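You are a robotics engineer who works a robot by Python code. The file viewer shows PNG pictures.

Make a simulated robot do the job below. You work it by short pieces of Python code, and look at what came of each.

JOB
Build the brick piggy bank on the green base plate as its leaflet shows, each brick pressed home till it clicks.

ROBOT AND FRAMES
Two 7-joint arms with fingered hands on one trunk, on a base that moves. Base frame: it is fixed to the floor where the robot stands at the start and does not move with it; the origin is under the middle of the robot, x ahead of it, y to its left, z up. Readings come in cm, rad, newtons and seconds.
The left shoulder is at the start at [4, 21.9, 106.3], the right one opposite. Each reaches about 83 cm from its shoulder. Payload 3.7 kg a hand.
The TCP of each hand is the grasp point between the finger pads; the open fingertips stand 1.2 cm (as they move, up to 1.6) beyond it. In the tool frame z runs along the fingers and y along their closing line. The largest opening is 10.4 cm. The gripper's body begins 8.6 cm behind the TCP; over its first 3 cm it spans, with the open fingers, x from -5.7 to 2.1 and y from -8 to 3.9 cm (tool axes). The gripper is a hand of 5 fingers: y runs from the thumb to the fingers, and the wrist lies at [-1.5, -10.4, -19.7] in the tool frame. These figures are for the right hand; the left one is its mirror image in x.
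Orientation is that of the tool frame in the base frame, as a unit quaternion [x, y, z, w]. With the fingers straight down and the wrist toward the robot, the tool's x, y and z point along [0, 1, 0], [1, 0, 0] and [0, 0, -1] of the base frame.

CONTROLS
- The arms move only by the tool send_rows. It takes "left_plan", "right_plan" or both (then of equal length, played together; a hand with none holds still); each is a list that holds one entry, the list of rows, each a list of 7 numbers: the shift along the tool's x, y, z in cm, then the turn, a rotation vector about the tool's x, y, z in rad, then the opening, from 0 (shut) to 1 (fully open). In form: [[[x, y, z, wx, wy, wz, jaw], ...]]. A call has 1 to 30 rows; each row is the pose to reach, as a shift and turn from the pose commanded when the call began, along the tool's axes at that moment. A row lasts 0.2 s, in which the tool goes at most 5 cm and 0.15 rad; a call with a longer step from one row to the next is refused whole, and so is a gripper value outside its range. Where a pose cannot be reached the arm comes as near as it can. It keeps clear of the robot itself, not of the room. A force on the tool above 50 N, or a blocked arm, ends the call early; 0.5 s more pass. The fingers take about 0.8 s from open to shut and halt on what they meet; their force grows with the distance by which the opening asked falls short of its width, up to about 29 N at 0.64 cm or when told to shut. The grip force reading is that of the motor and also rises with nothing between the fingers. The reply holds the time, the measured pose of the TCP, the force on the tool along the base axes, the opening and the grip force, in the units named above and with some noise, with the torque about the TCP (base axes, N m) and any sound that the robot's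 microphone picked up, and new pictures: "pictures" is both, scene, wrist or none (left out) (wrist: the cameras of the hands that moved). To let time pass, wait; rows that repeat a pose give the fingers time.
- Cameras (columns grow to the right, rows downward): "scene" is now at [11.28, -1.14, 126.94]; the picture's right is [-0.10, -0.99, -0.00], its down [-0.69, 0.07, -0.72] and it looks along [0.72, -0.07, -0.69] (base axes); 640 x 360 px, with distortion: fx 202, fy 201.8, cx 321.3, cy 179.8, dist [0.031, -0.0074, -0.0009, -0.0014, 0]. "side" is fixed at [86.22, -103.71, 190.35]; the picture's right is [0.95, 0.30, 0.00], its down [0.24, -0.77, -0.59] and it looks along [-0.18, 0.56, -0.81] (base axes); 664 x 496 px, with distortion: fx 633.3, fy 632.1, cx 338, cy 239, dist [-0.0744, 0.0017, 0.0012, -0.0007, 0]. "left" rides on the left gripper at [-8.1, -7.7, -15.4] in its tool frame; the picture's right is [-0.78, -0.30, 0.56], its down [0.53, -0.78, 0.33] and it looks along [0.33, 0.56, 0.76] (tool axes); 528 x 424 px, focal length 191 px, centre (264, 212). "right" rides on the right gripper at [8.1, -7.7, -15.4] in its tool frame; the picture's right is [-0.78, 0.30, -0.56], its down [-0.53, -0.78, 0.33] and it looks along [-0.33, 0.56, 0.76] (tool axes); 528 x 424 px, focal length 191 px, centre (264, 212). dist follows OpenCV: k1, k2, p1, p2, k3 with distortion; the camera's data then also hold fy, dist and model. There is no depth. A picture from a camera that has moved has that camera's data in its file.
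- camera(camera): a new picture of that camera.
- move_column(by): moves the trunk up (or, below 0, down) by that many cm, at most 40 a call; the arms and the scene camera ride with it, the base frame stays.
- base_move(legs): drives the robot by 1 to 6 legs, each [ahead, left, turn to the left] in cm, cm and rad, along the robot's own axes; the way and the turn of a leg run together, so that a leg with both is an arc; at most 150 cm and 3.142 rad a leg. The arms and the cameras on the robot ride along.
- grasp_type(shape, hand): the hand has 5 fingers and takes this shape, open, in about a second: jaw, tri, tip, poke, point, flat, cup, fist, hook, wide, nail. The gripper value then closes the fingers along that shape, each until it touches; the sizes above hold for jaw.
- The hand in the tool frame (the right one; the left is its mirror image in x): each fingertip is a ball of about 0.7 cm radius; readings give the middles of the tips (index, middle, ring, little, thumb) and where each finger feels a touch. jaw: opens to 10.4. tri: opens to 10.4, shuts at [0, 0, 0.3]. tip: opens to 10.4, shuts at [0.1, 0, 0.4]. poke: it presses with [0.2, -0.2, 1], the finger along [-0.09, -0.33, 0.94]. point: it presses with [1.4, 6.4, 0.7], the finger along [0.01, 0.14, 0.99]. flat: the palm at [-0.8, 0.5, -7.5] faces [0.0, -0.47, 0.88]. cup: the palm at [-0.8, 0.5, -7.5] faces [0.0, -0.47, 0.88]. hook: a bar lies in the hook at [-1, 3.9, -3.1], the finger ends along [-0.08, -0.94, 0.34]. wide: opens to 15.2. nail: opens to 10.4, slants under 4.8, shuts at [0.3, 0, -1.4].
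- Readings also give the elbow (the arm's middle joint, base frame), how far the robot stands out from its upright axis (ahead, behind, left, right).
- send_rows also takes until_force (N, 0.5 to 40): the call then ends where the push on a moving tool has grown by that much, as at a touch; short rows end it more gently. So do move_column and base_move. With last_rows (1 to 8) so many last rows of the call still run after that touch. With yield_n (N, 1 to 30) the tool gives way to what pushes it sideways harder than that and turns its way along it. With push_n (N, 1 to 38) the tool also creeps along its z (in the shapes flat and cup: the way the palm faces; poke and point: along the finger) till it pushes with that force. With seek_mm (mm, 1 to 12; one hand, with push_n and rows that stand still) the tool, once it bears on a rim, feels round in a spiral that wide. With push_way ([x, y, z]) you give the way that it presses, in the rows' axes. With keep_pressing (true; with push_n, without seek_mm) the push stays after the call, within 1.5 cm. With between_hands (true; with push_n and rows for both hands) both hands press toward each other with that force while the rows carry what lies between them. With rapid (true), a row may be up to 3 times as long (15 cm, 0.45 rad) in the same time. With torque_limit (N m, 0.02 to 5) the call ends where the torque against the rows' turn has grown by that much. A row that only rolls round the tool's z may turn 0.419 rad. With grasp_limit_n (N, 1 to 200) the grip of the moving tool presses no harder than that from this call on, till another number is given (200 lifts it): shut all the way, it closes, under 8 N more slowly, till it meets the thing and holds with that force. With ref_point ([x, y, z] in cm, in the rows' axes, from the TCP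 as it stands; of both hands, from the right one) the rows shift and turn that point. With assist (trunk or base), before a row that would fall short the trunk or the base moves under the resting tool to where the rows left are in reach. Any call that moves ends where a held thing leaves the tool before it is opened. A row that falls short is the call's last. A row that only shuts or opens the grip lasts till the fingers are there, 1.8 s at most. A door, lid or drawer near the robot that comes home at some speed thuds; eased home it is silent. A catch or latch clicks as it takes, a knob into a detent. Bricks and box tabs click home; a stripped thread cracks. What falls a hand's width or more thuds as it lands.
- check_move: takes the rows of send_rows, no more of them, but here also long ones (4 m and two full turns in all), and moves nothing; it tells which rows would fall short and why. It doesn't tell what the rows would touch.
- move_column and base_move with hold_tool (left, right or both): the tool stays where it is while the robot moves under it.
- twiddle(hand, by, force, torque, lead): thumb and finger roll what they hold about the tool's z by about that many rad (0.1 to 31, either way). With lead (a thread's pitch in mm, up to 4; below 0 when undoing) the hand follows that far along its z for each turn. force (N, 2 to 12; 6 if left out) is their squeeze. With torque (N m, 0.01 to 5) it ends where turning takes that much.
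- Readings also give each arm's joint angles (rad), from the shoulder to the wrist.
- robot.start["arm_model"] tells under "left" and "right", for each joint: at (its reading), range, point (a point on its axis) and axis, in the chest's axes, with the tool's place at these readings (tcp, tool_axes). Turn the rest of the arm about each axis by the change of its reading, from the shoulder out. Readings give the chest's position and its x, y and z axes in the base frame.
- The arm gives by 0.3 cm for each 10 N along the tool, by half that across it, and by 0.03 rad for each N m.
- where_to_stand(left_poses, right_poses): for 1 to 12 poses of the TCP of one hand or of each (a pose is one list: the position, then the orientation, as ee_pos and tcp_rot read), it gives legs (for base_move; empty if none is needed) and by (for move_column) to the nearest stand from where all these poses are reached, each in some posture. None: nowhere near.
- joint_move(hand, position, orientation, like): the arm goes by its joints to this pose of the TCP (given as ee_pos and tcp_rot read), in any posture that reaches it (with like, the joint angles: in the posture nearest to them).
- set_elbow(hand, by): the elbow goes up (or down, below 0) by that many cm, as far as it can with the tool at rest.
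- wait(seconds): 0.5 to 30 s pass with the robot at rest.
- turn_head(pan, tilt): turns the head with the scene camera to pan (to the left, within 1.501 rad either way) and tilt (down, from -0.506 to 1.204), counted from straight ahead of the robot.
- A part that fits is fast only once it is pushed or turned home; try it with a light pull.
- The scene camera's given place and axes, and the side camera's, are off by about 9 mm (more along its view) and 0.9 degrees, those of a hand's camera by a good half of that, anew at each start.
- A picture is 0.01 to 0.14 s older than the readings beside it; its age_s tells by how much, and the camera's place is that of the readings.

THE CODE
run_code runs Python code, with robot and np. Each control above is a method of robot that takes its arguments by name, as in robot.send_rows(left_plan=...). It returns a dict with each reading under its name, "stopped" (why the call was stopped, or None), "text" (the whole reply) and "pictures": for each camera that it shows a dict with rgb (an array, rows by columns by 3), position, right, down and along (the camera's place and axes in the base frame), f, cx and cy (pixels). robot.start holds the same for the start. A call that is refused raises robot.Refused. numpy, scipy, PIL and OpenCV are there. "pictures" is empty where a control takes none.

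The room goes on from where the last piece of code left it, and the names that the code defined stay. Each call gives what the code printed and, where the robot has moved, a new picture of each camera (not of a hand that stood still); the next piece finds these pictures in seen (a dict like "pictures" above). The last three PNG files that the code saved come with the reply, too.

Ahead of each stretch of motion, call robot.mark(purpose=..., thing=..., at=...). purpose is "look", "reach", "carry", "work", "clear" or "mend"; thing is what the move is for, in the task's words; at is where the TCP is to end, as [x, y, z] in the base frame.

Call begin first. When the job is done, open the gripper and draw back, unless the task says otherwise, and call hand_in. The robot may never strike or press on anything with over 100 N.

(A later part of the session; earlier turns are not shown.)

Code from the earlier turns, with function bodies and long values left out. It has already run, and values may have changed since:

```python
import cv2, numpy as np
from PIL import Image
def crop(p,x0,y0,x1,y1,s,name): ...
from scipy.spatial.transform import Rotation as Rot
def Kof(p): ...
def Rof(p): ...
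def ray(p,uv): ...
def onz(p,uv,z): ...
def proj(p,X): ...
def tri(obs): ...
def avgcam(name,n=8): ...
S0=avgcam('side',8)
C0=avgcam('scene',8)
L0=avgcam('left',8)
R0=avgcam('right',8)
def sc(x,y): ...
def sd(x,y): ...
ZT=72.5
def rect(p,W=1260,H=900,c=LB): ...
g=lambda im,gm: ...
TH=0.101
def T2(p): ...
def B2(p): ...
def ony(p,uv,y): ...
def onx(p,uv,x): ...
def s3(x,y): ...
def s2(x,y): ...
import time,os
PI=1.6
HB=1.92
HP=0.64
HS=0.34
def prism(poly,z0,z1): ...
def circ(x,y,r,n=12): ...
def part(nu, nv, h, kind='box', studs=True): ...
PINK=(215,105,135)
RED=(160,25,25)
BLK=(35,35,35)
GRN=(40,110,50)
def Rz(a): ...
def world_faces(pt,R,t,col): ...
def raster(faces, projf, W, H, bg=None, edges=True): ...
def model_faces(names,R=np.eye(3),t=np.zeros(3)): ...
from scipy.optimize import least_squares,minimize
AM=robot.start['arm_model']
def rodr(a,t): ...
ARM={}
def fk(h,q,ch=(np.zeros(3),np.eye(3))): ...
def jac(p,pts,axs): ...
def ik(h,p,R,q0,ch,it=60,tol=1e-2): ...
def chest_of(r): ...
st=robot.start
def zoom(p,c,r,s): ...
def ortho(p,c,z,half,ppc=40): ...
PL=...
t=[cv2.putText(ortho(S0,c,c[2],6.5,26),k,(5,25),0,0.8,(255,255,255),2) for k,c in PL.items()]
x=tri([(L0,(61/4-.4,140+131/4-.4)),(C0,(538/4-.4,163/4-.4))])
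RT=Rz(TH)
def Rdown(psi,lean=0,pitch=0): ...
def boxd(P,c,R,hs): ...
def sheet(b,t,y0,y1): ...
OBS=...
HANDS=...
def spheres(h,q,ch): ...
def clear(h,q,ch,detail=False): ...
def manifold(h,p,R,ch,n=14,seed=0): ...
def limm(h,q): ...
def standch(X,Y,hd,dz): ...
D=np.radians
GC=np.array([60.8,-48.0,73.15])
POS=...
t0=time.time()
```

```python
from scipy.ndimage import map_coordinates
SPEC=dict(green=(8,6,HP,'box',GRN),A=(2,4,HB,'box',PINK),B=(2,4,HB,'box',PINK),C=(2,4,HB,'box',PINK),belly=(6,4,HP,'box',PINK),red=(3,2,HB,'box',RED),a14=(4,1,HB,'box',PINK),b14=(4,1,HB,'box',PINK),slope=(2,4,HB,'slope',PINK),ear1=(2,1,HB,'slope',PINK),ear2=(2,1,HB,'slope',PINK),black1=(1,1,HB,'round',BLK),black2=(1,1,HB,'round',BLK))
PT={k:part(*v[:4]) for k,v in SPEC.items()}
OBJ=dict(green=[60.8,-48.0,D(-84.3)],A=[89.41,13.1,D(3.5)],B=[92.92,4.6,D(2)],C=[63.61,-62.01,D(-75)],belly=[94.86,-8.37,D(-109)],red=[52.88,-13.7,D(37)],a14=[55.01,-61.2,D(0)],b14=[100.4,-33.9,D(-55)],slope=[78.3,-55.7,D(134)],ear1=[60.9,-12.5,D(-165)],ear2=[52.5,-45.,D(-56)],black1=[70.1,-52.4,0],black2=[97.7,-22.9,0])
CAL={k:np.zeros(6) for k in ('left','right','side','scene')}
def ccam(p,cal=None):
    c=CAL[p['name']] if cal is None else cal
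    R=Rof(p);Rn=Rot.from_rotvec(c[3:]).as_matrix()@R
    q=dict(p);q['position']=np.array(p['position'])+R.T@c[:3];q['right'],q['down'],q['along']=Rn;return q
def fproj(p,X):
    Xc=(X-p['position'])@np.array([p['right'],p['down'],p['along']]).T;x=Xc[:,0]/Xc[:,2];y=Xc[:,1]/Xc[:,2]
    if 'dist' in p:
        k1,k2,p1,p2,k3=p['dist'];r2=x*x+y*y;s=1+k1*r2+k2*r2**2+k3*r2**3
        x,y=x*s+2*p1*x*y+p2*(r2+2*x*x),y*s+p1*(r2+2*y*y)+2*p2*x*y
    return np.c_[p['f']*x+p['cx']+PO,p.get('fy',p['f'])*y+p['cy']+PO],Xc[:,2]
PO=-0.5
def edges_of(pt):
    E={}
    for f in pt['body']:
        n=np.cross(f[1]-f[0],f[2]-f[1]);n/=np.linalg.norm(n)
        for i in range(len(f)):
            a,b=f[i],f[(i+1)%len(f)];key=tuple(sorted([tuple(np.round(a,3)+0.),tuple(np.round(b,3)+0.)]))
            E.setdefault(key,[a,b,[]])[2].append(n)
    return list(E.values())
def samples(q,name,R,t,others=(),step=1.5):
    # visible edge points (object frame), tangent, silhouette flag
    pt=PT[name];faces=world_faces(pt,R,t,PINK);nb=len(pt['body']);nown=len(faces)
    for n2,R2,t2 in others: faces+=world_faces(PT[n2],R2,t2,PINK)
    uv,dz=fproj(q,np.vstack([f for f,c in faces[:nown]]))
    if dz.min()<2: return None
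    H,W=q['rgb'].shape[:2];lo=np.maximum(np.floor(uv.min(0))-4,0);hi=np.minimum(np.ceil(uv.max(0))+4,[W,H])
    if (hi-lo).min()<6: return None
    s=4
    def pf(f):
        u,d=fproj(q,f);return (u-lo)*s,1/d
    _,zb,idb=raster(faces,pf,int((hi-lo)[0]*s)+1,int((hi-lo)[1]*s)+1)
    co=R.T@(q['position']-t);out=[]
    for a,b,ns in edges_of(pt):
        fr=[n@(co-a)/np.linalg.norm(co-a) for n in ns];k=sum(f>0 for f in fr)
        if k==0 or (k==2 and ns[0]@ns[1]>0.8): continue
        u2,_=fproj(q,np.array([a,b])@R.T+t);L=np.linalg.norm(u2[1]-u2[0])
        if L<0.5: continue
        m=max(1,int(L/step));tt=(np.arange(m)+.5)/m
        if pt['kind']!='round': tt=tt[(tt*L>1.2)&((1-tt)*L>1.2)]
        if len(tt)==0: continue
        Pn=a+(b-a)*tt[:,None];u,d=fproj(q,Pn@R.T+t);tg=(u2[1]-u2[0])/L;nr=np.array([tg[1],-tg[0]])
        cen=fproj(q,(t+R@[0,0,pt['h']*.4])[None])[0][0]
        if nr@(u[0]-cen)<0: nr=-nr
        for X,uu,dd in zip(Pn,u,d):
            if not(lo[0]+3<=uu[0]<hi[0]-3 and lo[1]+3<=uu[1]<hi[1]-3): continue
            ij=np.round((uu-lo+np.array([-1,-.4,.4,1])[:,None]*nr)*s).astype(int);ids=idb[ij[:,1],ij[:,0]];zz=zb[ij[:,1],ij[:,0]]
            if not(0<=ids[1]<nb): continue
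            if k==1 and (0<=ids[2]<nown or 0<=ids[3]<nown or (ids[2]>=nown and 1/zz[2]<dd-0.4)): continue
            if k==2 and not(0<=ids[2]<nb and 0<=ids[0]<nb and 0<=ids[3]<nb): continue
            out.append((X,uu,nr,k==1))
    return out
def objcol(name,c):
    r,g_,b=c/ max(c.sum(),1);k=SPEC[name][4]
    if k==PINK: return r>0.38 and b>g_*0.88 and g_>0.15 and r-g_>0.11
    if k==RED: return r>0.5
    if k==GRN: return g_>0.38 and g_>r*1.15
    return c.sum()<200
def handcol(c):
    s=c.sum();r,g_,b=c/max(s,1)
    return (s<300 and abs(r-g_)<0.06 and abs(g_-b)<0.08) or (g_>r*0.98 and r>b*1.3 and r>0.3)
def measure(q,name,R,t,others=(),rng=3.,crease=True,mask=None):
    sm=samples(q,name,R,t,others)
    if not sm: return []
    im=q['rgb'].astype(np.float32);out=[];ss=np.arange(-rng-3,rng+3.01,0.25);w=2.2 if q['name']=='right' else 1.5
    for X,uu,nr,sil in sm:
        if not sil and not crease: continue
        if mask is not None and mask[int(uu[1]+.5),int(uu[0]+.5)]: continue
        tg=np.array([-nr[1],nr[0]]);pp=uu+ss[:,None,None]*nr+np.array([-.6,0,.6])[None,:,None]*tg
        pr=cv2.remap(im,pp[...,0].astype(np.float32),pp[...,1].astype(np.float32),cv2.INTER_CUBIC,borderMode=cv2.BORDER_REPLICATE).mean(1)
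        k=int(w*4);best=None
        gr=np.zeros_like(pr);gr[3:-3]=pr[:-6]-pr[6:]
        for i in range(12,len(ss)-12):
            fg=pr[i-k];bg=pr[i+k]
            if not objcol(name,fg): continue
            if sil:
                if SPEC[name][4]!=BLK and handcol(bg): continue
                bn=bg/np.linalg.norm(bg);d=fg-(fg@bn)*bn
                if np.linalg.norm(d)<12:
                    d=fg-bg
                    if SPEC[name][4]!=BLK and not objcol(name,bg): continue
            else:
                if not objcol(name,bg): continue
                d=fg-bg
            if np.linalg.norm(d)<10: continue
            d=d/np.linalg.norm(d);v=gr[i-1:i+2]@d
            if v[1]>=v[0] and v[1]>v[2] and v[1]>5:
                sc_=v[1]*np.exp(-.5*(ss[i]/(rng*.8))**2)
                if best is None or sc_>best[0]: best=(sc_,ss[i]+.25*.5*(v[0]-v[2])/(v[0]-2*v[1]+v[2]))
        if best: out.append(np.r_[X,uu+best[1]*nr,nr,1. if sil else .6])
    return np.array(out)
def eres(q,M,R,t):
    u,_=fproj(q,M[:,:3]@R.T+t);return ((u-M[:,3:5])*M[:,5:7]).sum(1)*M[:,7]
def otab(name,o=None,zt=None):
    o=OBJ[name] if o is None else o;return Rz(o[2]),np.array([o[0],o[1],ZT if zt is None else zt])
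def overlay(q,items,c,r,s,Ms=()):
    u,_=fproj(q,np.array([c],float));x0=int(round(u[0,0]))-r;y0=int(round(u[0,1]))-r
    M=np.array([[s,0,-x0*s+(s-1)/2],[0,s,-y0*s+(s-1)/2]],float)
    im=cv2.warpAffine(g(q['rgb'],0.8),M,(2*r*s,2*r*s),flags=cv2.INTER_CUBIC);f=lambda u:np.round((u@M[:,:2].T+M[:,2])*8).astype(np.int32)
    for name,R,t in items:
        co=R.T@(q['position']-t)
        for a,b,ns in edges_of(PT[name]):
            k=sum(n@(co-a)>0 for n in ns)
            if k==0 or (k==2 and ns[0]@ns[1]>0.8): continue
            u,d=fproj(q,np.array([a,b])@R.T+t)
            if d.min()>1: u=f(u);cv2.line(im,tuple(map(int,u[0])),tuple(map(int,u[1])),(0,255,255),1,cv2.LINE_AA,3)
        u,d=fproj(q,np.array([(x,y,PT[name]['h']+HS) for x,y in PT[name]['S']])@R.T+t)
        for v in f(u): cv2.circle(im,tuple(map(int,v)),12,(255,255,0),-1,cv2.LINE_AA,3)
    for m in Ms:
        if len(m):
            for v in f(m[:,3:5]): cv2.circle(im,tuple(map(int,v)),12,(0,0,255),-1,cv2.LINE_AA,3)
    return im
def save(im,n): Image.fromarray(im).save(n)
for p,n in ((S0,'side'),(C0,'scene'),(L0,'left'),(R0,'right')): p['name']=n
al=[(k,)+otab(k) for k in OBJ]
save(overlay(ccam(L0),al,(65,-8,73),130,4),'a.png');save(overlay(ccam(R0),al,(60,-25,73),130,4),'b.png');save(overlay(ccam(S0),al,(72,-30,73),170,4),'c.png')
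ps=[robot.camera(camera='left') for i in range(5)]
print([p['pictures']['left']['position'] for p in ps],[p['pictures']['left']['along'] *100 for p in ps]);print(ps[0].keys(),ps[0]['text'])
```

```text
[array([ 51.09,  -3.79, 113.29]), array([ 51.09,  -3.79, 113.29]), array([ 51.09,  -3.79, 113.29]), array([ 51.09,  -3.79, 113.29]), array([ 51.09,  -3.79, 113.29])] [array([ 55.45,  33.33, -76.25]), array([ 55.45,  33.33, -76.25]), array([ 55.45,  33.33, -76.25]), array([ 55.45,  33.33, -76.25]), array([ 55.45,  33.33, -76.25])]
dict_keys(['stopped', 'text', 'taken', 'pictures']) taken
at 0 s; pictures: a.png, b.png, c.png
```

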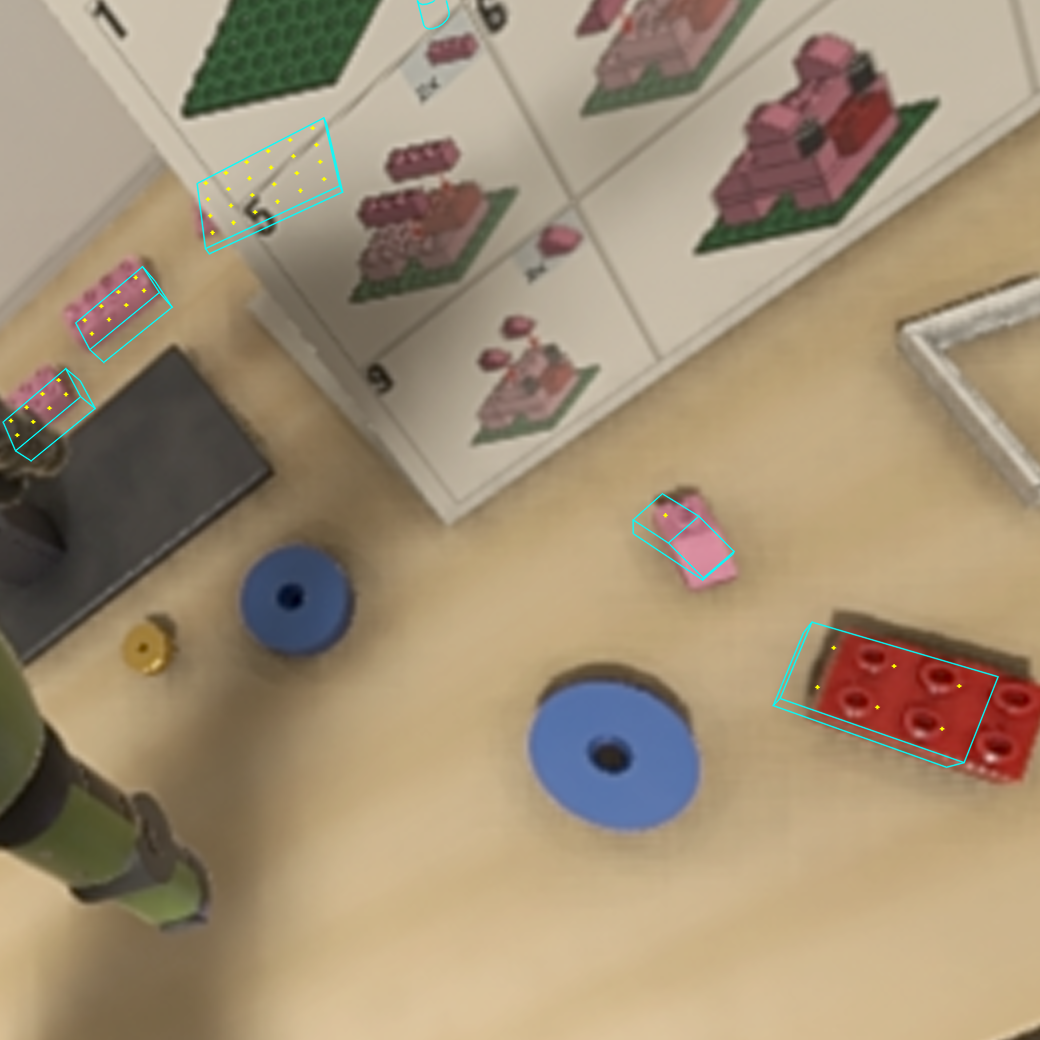

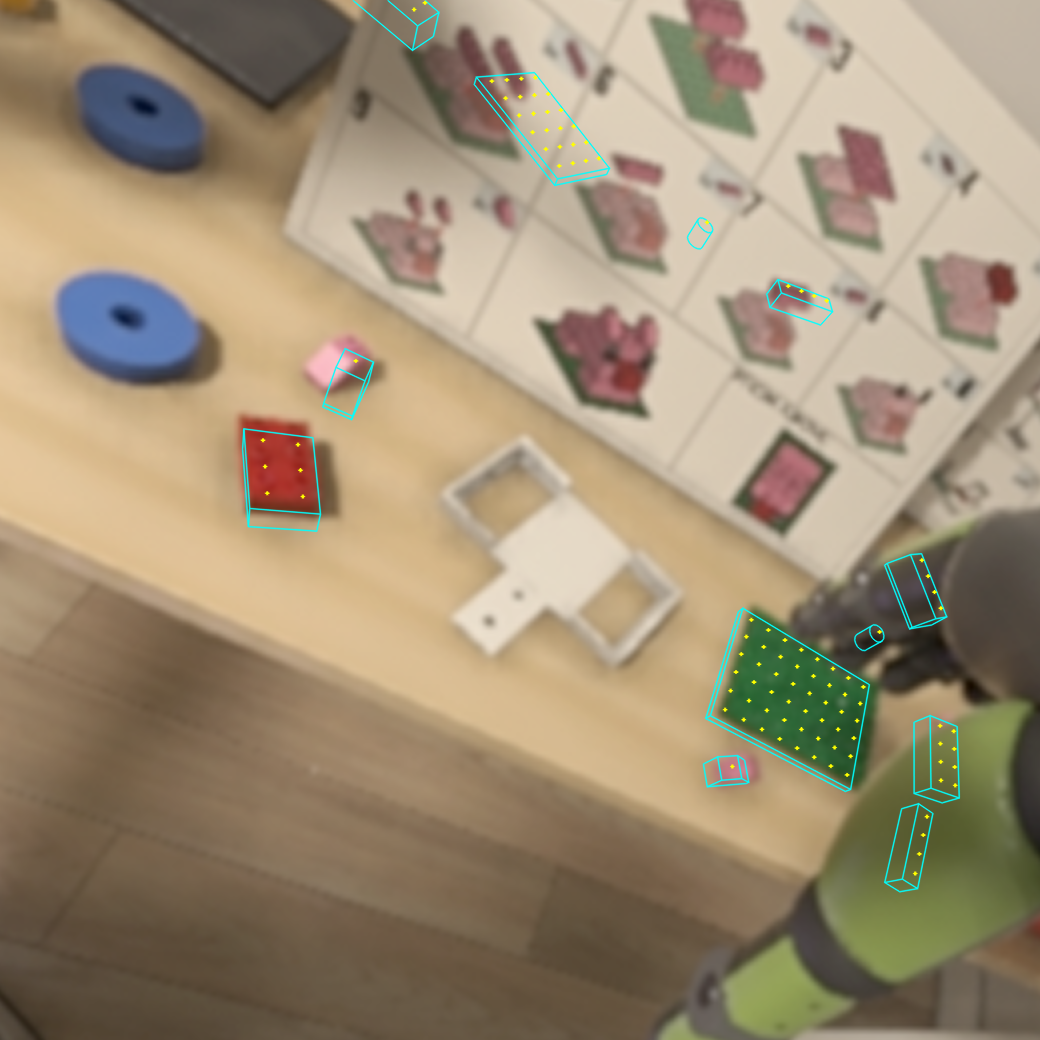

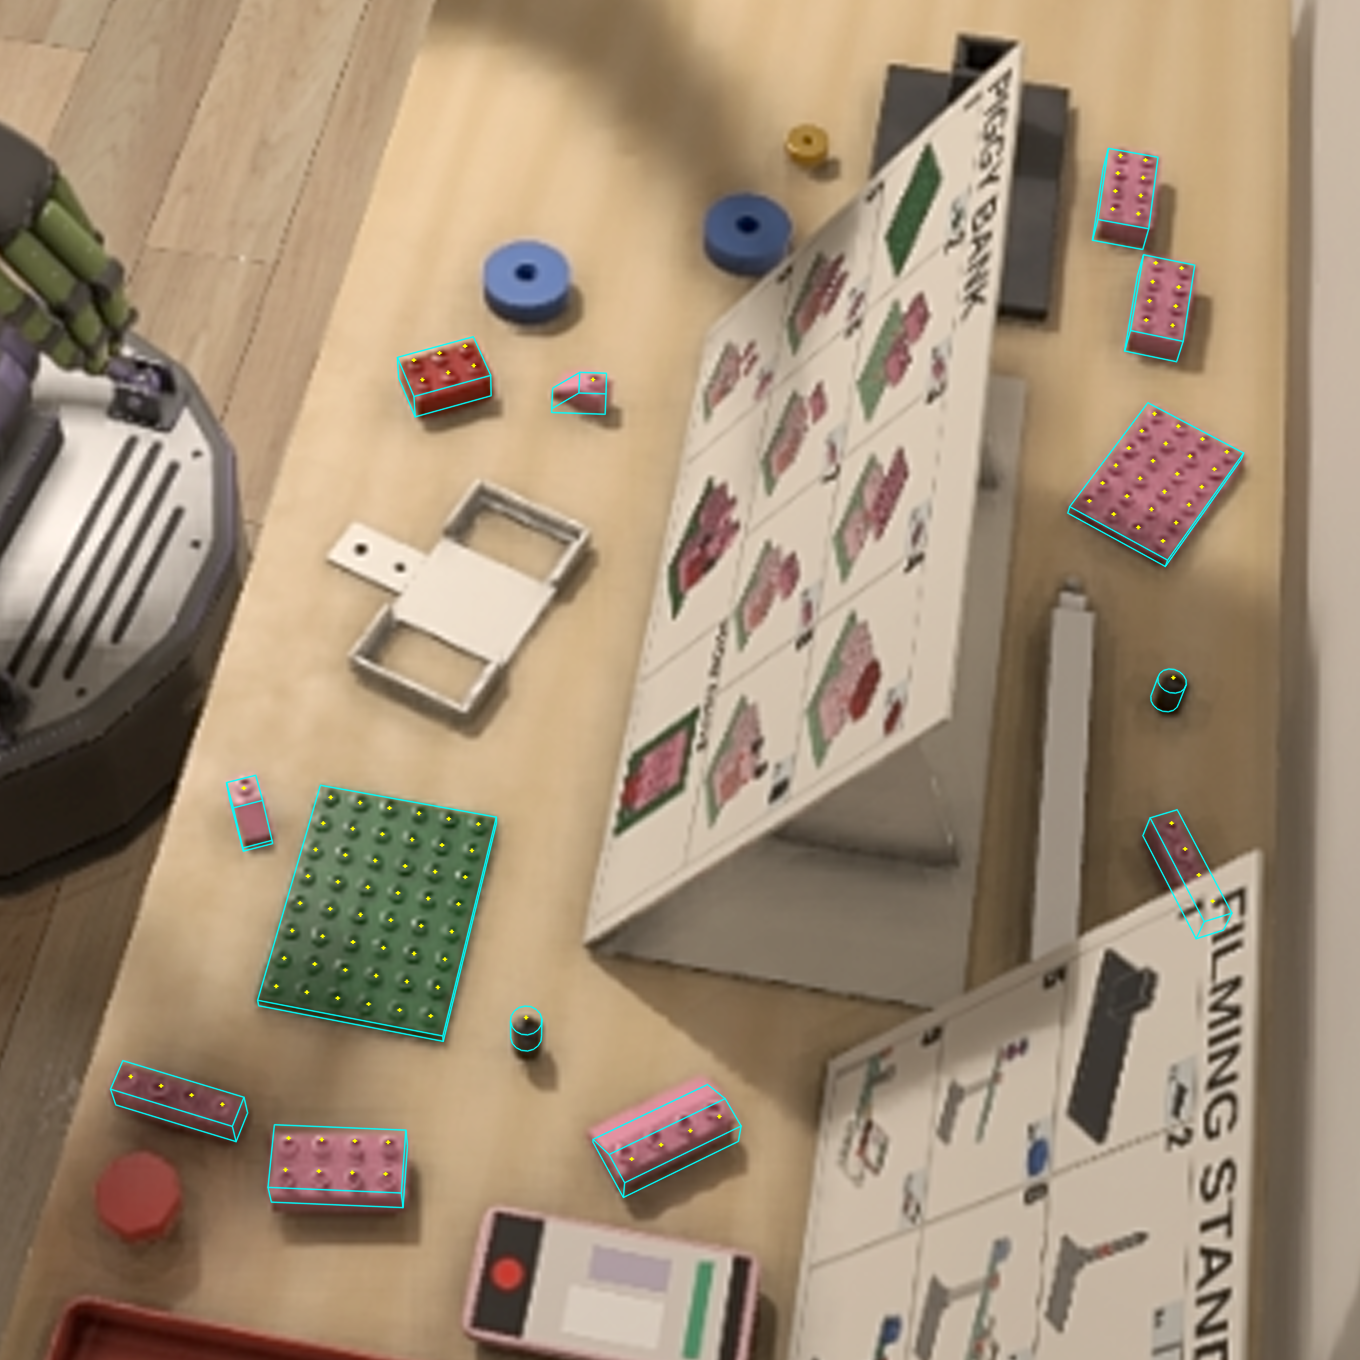

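```python
def unov(p,c,r,s):
    u,_=fproj(ccam(p,np.zeros(6)),np.array([c],float));x0=int(round(u[0,0]))-r;y0=int(round(u[0,1]))-r
    return lambda x,y:np.array([(x-(s-1)/2)/s+x0,(y-(s-1)/2)/s+y0])
ul=unov(L0,(65,-8,73),130,4);ur=unov(R0,(60,-25,73),130,4);us=unov(S0,(72,-30,73),170,4)
PTS={'blue1':[(L0,ul(608,756)),(R0,ur(127,317)),(S0,us(525,273)),(C0,sc(134,724))],
'blue2':[(L0,ul(290,597)),(R0,ur(144,105)),(S0,us(747,226)),(C0,sc(8,609))],
'yel':[(L0,ul(143,648)),(S0,us(808,140))],
'hole1':[(R0,ur(489,621)),(S0,us(361,549)),(C0,sc(472,740))],'hole2':[(R0,ur(518,595)),(S0,us(400,567)),(C0,sc(466,709))],
'lBL':[(L0,ul(450,524)),(R0,ur(285,235)),(C0,sc(118,614))],
'lTL':[(L0,(240+20/4-.4,278/4-.4)),(S0,us(1021,43)),(C0,sc(62,178))],
'lTR':[(S0,us(948,718)),(C0,sc(631,126))],'lBR':[(S0,us(586,944)),(C0,sc(631,532))],
'fsTL':[(S0,us(1259,850)),(C0,sc(585,66)),(R0,(130+916/4-.4,346/4-.4))],
'blk':[(L0,ul(272,470)),(R0,ur(272,107)),(C0,sc(35,553))],
'g1':[(R0,ur(750,604)),(S0,us(497,819)),(C0,sc(598,591))],'g2':[(R0,ur(722,712)),(S0,us(322,787)),(C0,sc(671,684))],
'redc':[(L0,ul(930,700)),(S0,us(443,363)),(C0,sc(275,738))]}
SIG={'left':(0.33,D(0.33)),'right':(0.33,D(0.33)),'side':(0.6,D(0.55)),'scene':(0.6,D(0.55))}
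CN=list(CAL)
def calprior(cal): return np.concatenate([np.r_[cal[k][:3]/SIG[k][0]/[1,1,1.4],cal[k][3:]/SIG[k][1]] for k in CN])
X0=np.array([tri(o)[0] for o in PTS.values()])
def f(x):
    cal={k:x[6*i:6*i+6] for i,k in enumerate(CN)};X=x[24:].reshape(-1,3);r=[calprior(cal)]
    for Xi,o in zip(X,PTS.values()):
        for p,uv in o: r.append((fproj(ccam(p,cal[p['name']]),Xi[None])[0][0]-uv)/0.4)
    return np.concatenate(r)
s=least_squares(f,np.r_[np.zeros(24),X0.ravel()],loss='soft_l1');print(np.std(s.fun))
for i,k in enumerate(CN): CAL[k]=s.x[6*i:6*i+6].copy();print(k,CAL[k][:3],np.degrees(CAL[k][3:]))
PX=dict(zip(PTS,s.x[24:].reshape(-1,3)))
for k,v in PX.items(): print(k,v,T2(v))
```

```text
0.4974618307523858
left [0.01 0.1  0.25] [ 0.07 -0.04  0.08]
right [-0.05  0.04 -0.13] [-0.07  0.08  0.12]
side [-0.22 -0.17 -0.41] [-0.63  0.26  0.02]
scene [ 0.35 -0.83  0.89] [-0.42 -0.45 -0.65]
blue1 [54.16 -4.76 76.51] [ 53.41 -10.2   76.51]
blue2 [66.1   3.07 76.46] [66.07 -3.61 76.46]
yel [67.87 11.7  76.24] [68.7   4.8  76.24]
hole1 [ 51.32 -26.54  75.23] [ 48.38 -31.58  75.23]
hole2 [ 53.85 -27.06  75.23] [ 50.85 -32.35  75.23]
lBL [65.78 -5.03 75.22] [ 64.93 -11.64  75.22]
lTL [ 80.7   -3.36 101.33] [ 79.95 -11.48 101.33]
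lTR [ 85.48 -44.78 101.1 ] [ 80.53 -53.17 101.1 ]
lBR [ 70.57 -46.44  75.08] [ 65.53 -53.32  75.08]
fsTL [ 98.9  -47.25 101.17] [ 93.63 -56.98 101.17]
blk [73.57  0.9  75.26] [73.29 -6.52 75.26]
g1 [ 64.03 -40.82  75.07] [ 59.59 -47.06  75.07]
g2 [ 54.67 -41.82  75.22] [ 50.18 -47.12  75.22]
redc [ 51.96 -13.59  77.03] [ 50.32 -18.76  77.03]
at 0 s; pictures: none, as the robot has not moved
```

```python
for k in OBJ:
    h=SPEC[k][2];uv=proj(S0,[OBJ[k][0],OBJ[k][1],ZT+h])[0];X=onz(ccam(S0),uv,74.7+h);OBJ[k][:2]=list(X[:2])
ZT=74.7;OBJ['ear1'][2]=D(165)
def fit1(name,views,it=3,rng=3.):
    for i in range(it):
        Ms=[(q,measure(q,name,*otab(name),rng=rng if i==0 else 2.)) for q in views];Ms=[(q,m) for q,m in Ms if len(m)]
        if not Ms: return None
        o0=np.array(OBJ[name])
        s=least_squares(lambda o:np.concatenate([eres(q,m,*otab(name,o))/.3 for q,m in Ms]+[(o-o0)/[1,1,.3 if SPEC[name][3]!='round' else 1e-4]]),o0,loss='cauchy');OBJ[name]=list(s.x)
    return Ms,np.median(np.abs(s.fun))*.3
for k in OBJ:
    r=fit1(k,[ccam(S0)]);print(k,np.array(OBJ[k][:2]),round(np.degrees(OBJ[k][2]),1),r and (len(r[0][0][1]),round(r[1],2)))
# store of edge observations: (picture, object, key of pose, points)
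EOBS=[]
def addobs(p,names,rng=2.5):
    q=ccam(p);n=[]
    for k in names:
        m=measure(q,k,*otab(k),rng=rng)
        if len(m)>=4: EOBS.append((p,k,m));n.append((k,len(m)))
    return n
def BA(verbose=True,extra=None):
    global ZT
    names=list(OBJ);PK=list(PTS)
    x0=np.r_[np.concatenate([CAL[k] for k in CN]),ZT,np.concatenate([OBJ[k] for k in names]),np.concatenate([PX[k] for k in PK])];no=25+3*len(names)
    def f(x):
        cal={k:x[6*i:6*i+6] for i,k in enumerate(CN)};ob=dict(zip(names,x[25:no].reshape(-1,3)));r=[calprior(cal),(x[25:no]-x0[25:no])*np.tile([.2,.2,2],len(names))];cc={}
        def cam(p):
            if id(p) not in cc: cc[id(p)]=ccam(p,cal[p['name']])
            return cc[id(p)]
        for Xi,k in zip(x[no:].reshape(-1,3),PK):
            for p,uv in PTS[k]: r.append((fproj(cam(p),Xi[None])[0][0]-uv)/0.5)
        for p,k,m in EOBS:
            e=eres(cam(p),m,*otab(k,ob[k],x[24]));e=e/np.sqrt(1+(e/.5)**2);r.append(e/.25*min(1,np.sqrt(10/len(m))))
        if extra: r.append(extra(cal,ob,x[24]))
        return np.concatenate(r)
    s=least_squares(f,x0,x_scale='jac',max_nfev=15);x=s.x
    sd_=np.sqrt(np.diag(np.linalg.inv(s.jac.T@s.jac)))
    for i,k in enumerate(CN):
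        CAL[k]=x[6*i:6*i+6].copy()
        if verbose: print(k,CAL[k][:3],np.degrees(CAL[k][3:]),'sd',sd_[6*i:6*i+3],np.degrees(sd_[6*i+3:6*i+6]))
    ZT=x[24]
    for i,k in enumerate(names): OBJ[k]=list(x[25+3*i:28+3*i])
    for k,v in zip(PK,x[no:].reshape(-1,3)): PX[k]=v
    print('ZT',round(ZT,2),'+-',round(sd_[24],2),'rms',round(np.std(s.fun),2))
def showobj(ns=None):
    for k in ns or OBJ: print(k,np.array(OBJ[k][:2]),round(np.degrees(OBJ[k][2]),1))
for it in range(2):
    EOBS.clear()
    print(addobs(S0,OBJ),addobs(L0,['red','ear1','B']),addobs(R0,['red','ear1','green','ear2','A']),addobs(C0,['red','ear1','green','ear2','C','a14','slope','black1']));BA()
showobj()
al=[(k,)+otab(k) for k in OBJ]
save(overlay(ccam(L0),al,(58,-10,75),70,8,[m for p,k,m in EOBS if p is L0]),'a.png');save(overlay(ccam(R0),al,(58,-28,75),100,5,[m for p,k,m in EOBS if p is R0]),'b.png');save(overlay(ccam(S0),al,(62,-52,75),80,7,[m for p,k,m in EOBS if p is S0]),'c.png')
```

```text
green [ 59.73 -47.35] -84.6 (96, np.float64(0.21))
A [88.3  13.45] 4.7 (24, np.float64(0.08))
B [91.73  4.77] 0.4 (35, np.float64(0.12))
C [ 62.92 -61.87] -72.5 (72, np.float64(0.09))
belly [93.62 -8.16] -110.4 (67, np.float64(0.2))
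red [ 52.12 -13.64] 38.5 (42, np.float64(0.12))
a14 [ 54.26 -60.95] 0.3 (33, np.float64(0.14))
b14 [ 99.03 -33.98] -56.9 (20, np.float64(0.07))
slope [ 76.95 -54.98] 134.8 (80, np.float64(0.21))
ear1 [ 59.82 -11.85] 166.2 (13, np.float64(0.12))
ear2 [ 51.66 -44.5 ] -53.7 (21, np.float64(0.12))
black1 [ 69.39 -52.53] 0.0 (22, np.float64(0.18))
black2 [ 96.62 -22.94] 0.0 (23, np.float64(0.12))
[('green', 103), ('A', 25), ('B', 34), ('C', 72), ('belly', 69), ('red', 42), ('a14', 38), ('b14', 20), ('slope', 79), ('ear1', 12), ('ear2', 19), ('black1', 23), ('black2', 23)] [('red', 115), ('ear1', 38), ('B', 34)] [('red', 50), ('ear1', 17), ('green', 45), ('ear2', 9), ('A', 39)] [('red', 17), ('ear1', 5), ('green', 36), ('C', 20), ('a14', 9), ('slope', 12), ('black1', 13)]
left [-0.21  0.13  0.68] [ 0.35 -0.02  0.12] sd [0.23 0.24 0.28] [0.21 0.2  0.2 ]
right [-0.12  0.41 -0.36] [-0.07  0.1  -0.02] sd [0.24 0.23 0.28] [0.14 0.18 0.14]
side [ 0.17  0.62 -2.41] [-0.71  0.29  0.14] sd [0.46 0.36 0.39] [0.12 0.18 0.17]
scene [-0.23 -0.4   0.21] [-0.44 -0.59 -0.67] sd [0.31 0.29 0.32] [0.17 0.2  0.14]
ZT 73.87 +- 0.29 rms 0.51
[('green', 108), ('A', 28), ('B', 32), ('C', 70), ('belly', 67), ('red', 39), ('a14', 36), ('b14', 20), ('slope', 78), ('ear1', 10), ('ear2', 17), ('black1', 23), ('black2', 22)] [('red', 120), ('ear1', 38), ('B', 34)] [('red', 49), ('ear1', 18), ('green', 56), ('ear2', 8), ('A', 39)] [('red', 17), ('ear1', 4), ('green', 36), ('C', 20), ('a14', 13), ('slope', 14), ('black1', 11)]
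left [-0.22  0.09  0.72] [0.37 0.02 0.13] sd [0.23 0.24 0.28] [0.21 0.2  0.2 ]
right [-0.14  0.42 -0.35] [-0.12  0.06 -0.03] sd [0.24 0.23 0.28] [0.15 0.18 0.14]
side [ 0.11  0.59 -2.36] [-0.7   0.24  0.15] sd [0.46 0.36 0.4 ] [0.12 0.18 0.17]
scene [-0.19 -0.47  0.24] [-0.42 -0.55 -0.69] sd [0.31 0.3  0.32] [0.18 0.2  0.14]
ZT 73.88 +- 0.29 rms 0.51
green [ 60.38 -47.9 ] -85.0
A [89.15 14.19] 5.0
B [92.65  5.39] 0.6
C [ 63.43 -62.59] -72.1
belly [94.67 -7.51] -110.1
red [ 52.29 -13.44] 38.4
a14 [ 54.56 -61.63] 0.4
b14 [100.1  -34.02] -56.2
slope [ 77.71 -55.58] 135.1
ear1 [ 60.28 -11.65] 165.3
ear2 [ 51.91 -44.88] -52.3
black1 [ 69.98 -53.06] 19.5
black2 [ 97.66 -22.85] 2.7
at 0 s; pictures: a.png, b.png, c.png
```

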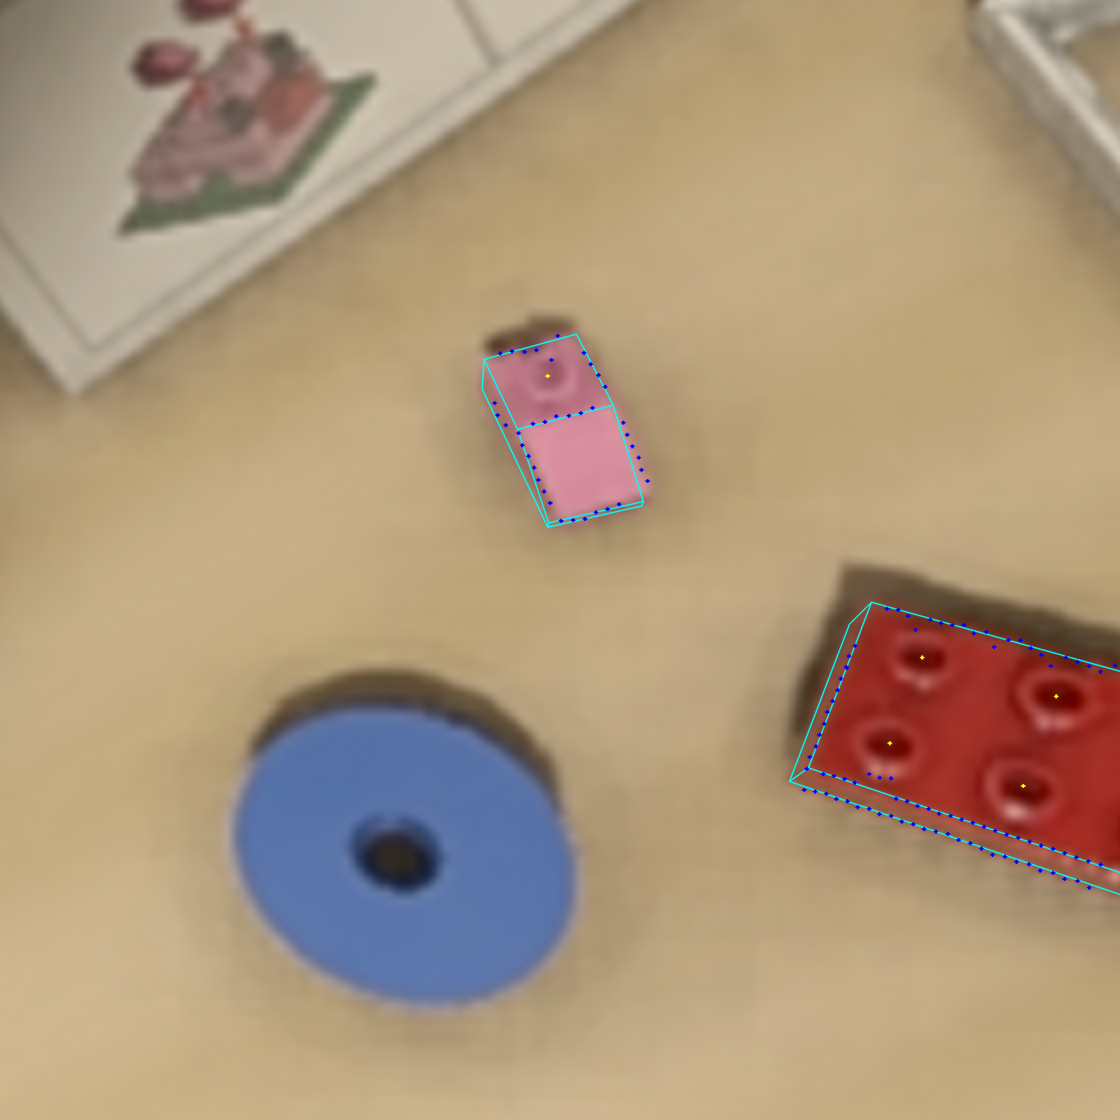

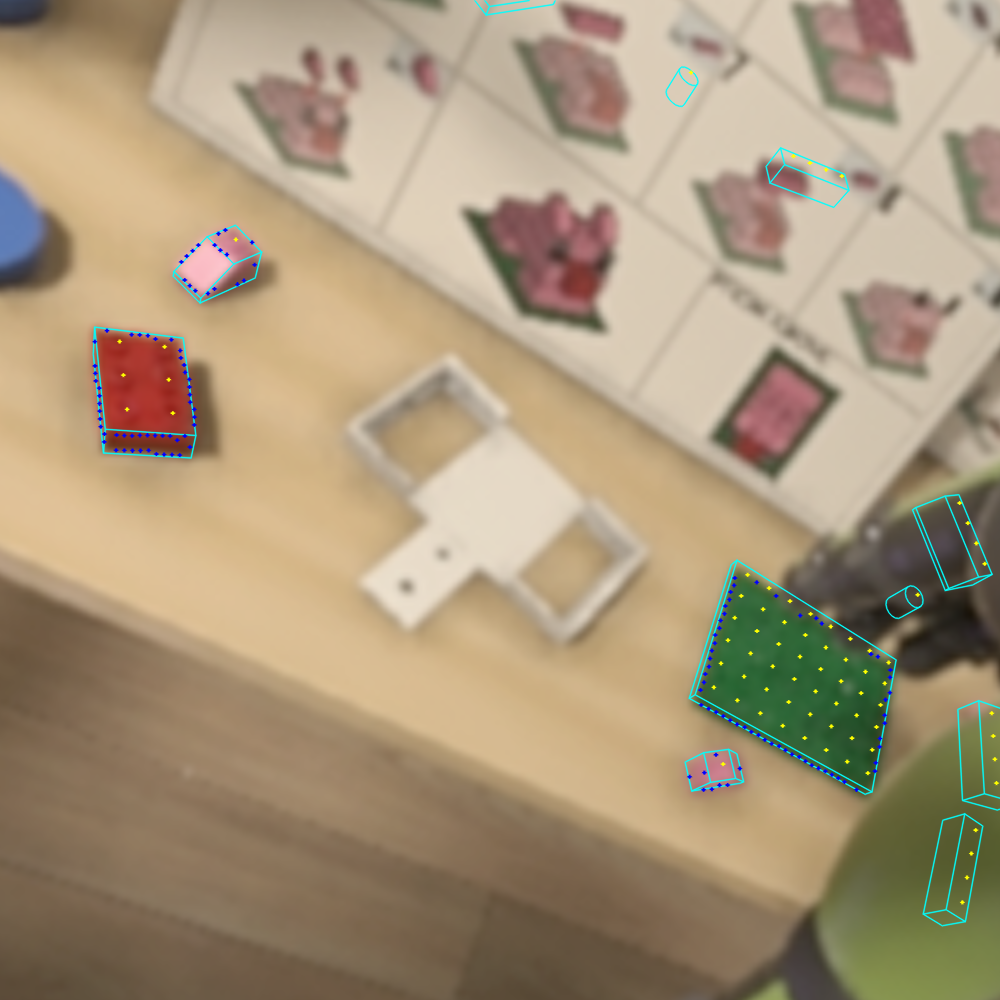

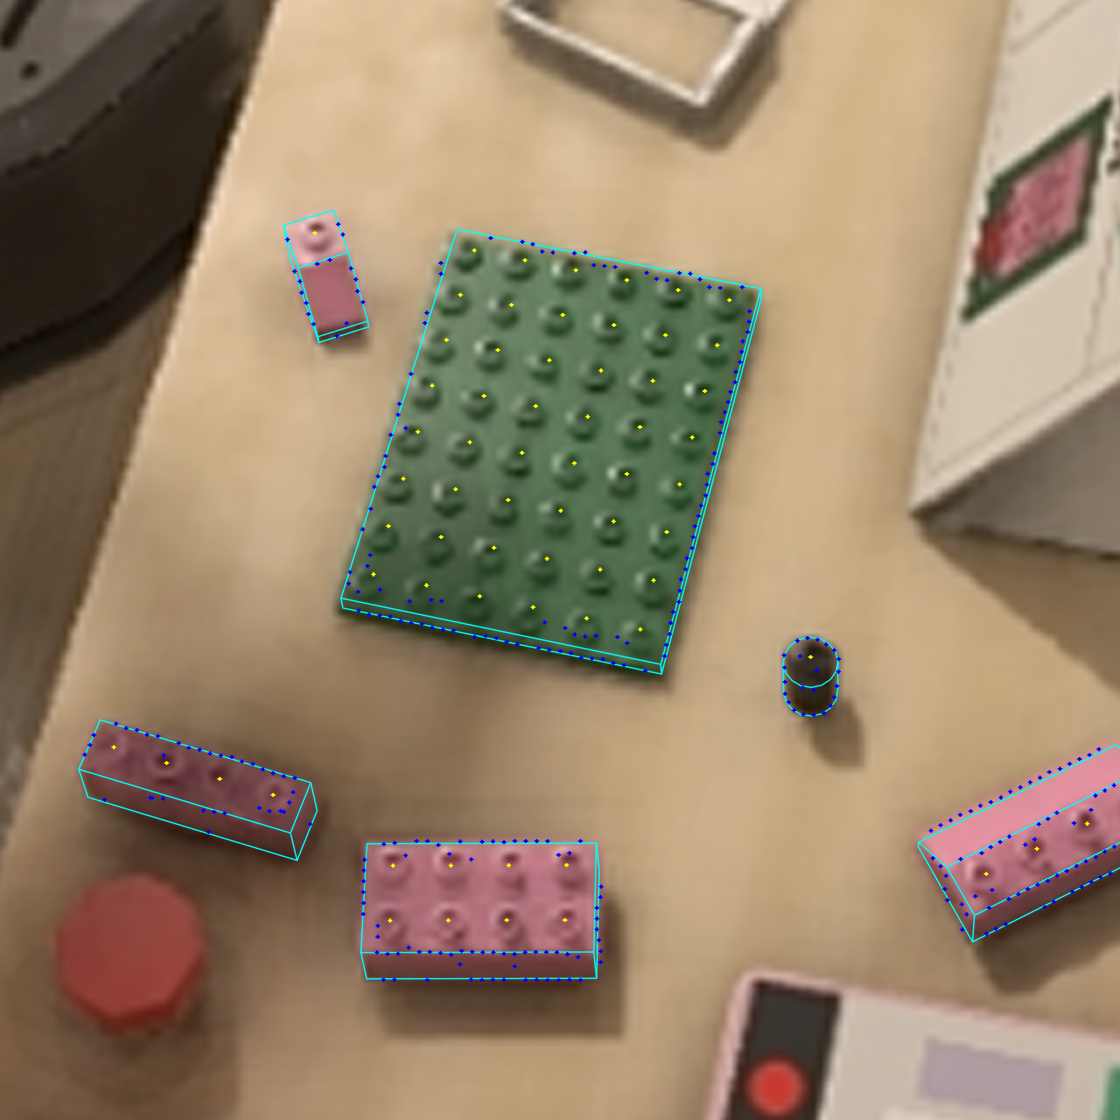

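```python
DIM=dict(pi=1.6,hb=1.92,hp=0.64,hg=0.64)
def hkey(k): return 'hg' if k=='green' else 'hp' if k=='belly' else 'hb'
def dscale(k,dim=None):
    dim=dim or DIM;return np.array([dim['pi'],dim['pi'],dim[hkey(k)]])
def rebuild():
    global PI,HB,HP
    PI,HB,HP=DIM['pi'],DIM['hb'],DIM['hp']
    for k,v in SPEC.items():
        SPEC[k]=(v[0],v[1],DIM[hkey(k)],v[3],v[4]);PT[k]=part(*SPEC[k][:4])
def addobs(p,names,rng=2.5,mask=None):
    q=ccam(p);n=[]
    for k in names:
        m=measure(q,k,*otab(k),rng=rng,mask=mask)
        if len(m)>=4: m[:,:3]/=dscale(k);EOBS.append((p,k,m));n.append((k,len(m)))
    return n
TIPOBS=[];ZOBS=[]
def BA(verbose=True):
    global ZT
    names=list(OBJ);PK=list(PTS);DK=list(DIM)
    x0=np.r_[np.concatenate([CAL[k] for k in CN]),ZT,[DIM[k] for k in DK],np.concatenate([OBJ[k] for k in names]),np.concatenate([PX[k] for k in PK])];no=29+3*len(names)
    def f(x):
        cal={k:x[6*i:6*i+6] for i,k in enumerate(CN)};ob=dict(zip(names,x[29:no].reshape(-1,3)));dim=dict(zip(DK,x[25:29]))
        r=[calprior(cal),(x[29:no]-x0[29:no])*np.tile([.2,.2,2],len(names)),(x[25:29]-[1.6,1.92,.64,.5])/DSIG];cc={}
        def cam(p):
            if id(p) not in cc: cc[id(p)]=ccam(p,cal[p['name']])
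            return cc[id(p)]
        for Xi,k in zip(x[no:].reshape(-1,3),PK):
            for p,uv in PTS[k]: r.append((fproj(cam(p),Xi[None])[0][0]-uv)/0.5)
        for p,k,m in EOBS:
            m=m.copy();m[:,:3]*=dscale(k,dim)
            e=eres(cam(p),m,*otab(k,ob[k],x[24]));e=e/np.sqrt(1+(e/.5)**2);r.append(e/.25*min(1,np.sqrt(10/len(m))))
        for p,X,uv,sg in TIPOBS: r.append((fproj(cam(p),X[None])[0][0]-uv)/sg)
        for z,sg in ZOBS: r.append([(x[24]-z)/sg])
        return np.concatenate(r)
    s=least_squares(f,x0,x_scale='jac',max_nfev=15);x=s.x
    sd_=np.sqrt(np.diag(np.linalg.inv(s.jac.T@s.jac)))
    for i,k in enumerate(CN):
        CAL[k]=x[6*i:6*i+6].copy()
        if verbose: print(k,CAL[k][:3],np.degrees(CAL[k][3:]),'sd',sd_[6*i:6*i+3],np.degrees(sd_[6*i+3:6*i+6]))
    ZT=x[24]
    for k,v in zip(DK,x[25:29]): DIM[k]=float(v)
    rebuild()
    for i,k in enumerate(names): OBJ[k]=list(x[29+3*i:32+3*i])
    for k,v in zip(PK,x[no:].reshape(-1,3)): PX[k]=v
    print('ZT',round(ZT,2),'+-',round(sd_[24],2),'rms',round(np.std(s.fun),2),{k:round(v,3) for k,v in DIM.items()},sd_[25:29])
DSIG=np.array([.05,.1,.2,.2])
for it in range(2):
    EOBS.clear()
    addobs(S0,OBJ),addobs(L0,['red','ear1','B']),addobs(R0,['red','ear1','green','ear2','A']),addobs(C0,['red','ear1','green','ear2','C','a14','slope','black1']);BA(it==1)
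def tool(r,h): return np.array(r[h+'_ee_pos'],float),Rot.from_quat(r[h+'_tcp_rot']).as_matrix()
def tipsw(r,h): p,R=tool(r,h);return np.array(r[h+'_fingertips'])@R.T+p
def tipview(q,tw,c,r,s):
    im=overlay(q,[],c,r,s);u,_=fproj(q,np.array([c],float));x0=int(round(u[0,0]))-r;y0=int(round(u[0,1]))-r
    for X in tw:
        v=X-q['position'];v/=np.linalg.norm(v);a=np.cross(v,[0,0,1.]);a/=np.linalg.norm(a);b=np.cross(v,a);t=np.linspace(0,2*np.pi,24)
        u,_=fproj(q,X+0.7*(np.cos(t)[:,None]*a+np.sin(t)[:,None]*b));u=(u-[x0,y0])*s+(s-1)/2
        cv2.polylines(im,[np.round(u*8).astype(np.int32)],True,(0,255,255),1,cv2.LINE_AA,3)
    return im
rows=[]
for h,p in (('left',L0),('right',R0)):
    tw=tipsw(st,h);rows.append(np.hstack([tipview(ccam(p),tw,tw[4],22,10),tipview(ccam(p),tw,tw[1],22,10),tipview(ccam(S0),tw,tw.mean(0),22,10)]))
save(np.vstack(rows),'a.png')
```

```text
ZT 74.92 +- 0.39 rms 0.5 {'pi': 1.558, 'hb': 1.802, 'hp': 0.773, 'hg': 0.435} [0.01 0.03 0.14 0.09]
left [-0.03  0.05  0.32] [ 0.27 -0.02  0.14] sd [0.24 0.24 0.3 ] [0.21 0.2  0.2 ]
right [-0.07  0.23 -0.35] [-0.22  0.04 -0.04] sd [0.24 0.23 0.28] [0.15 0.19 0.14]
side [-0.07  0.1  -0.27] [-0.79  0.33  0.14] sd [0.46 0.39 0.69] [0.13 0.18 0.17]
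scene [ 0.06 -0.76  0.76] [-0.49 -0.64 -0.64] sd [0.32 0.31 0.35] [0.18 0.2  0.14]
ZT 74.94 +- 0.39 rms 0.51 {'pi': 1.558, 'hb': 1.799, 'hp': 0.776, 'hg': 0.408} [0.01 0.03 0.14 0.08]
at 0 s; pictures: a.png
```

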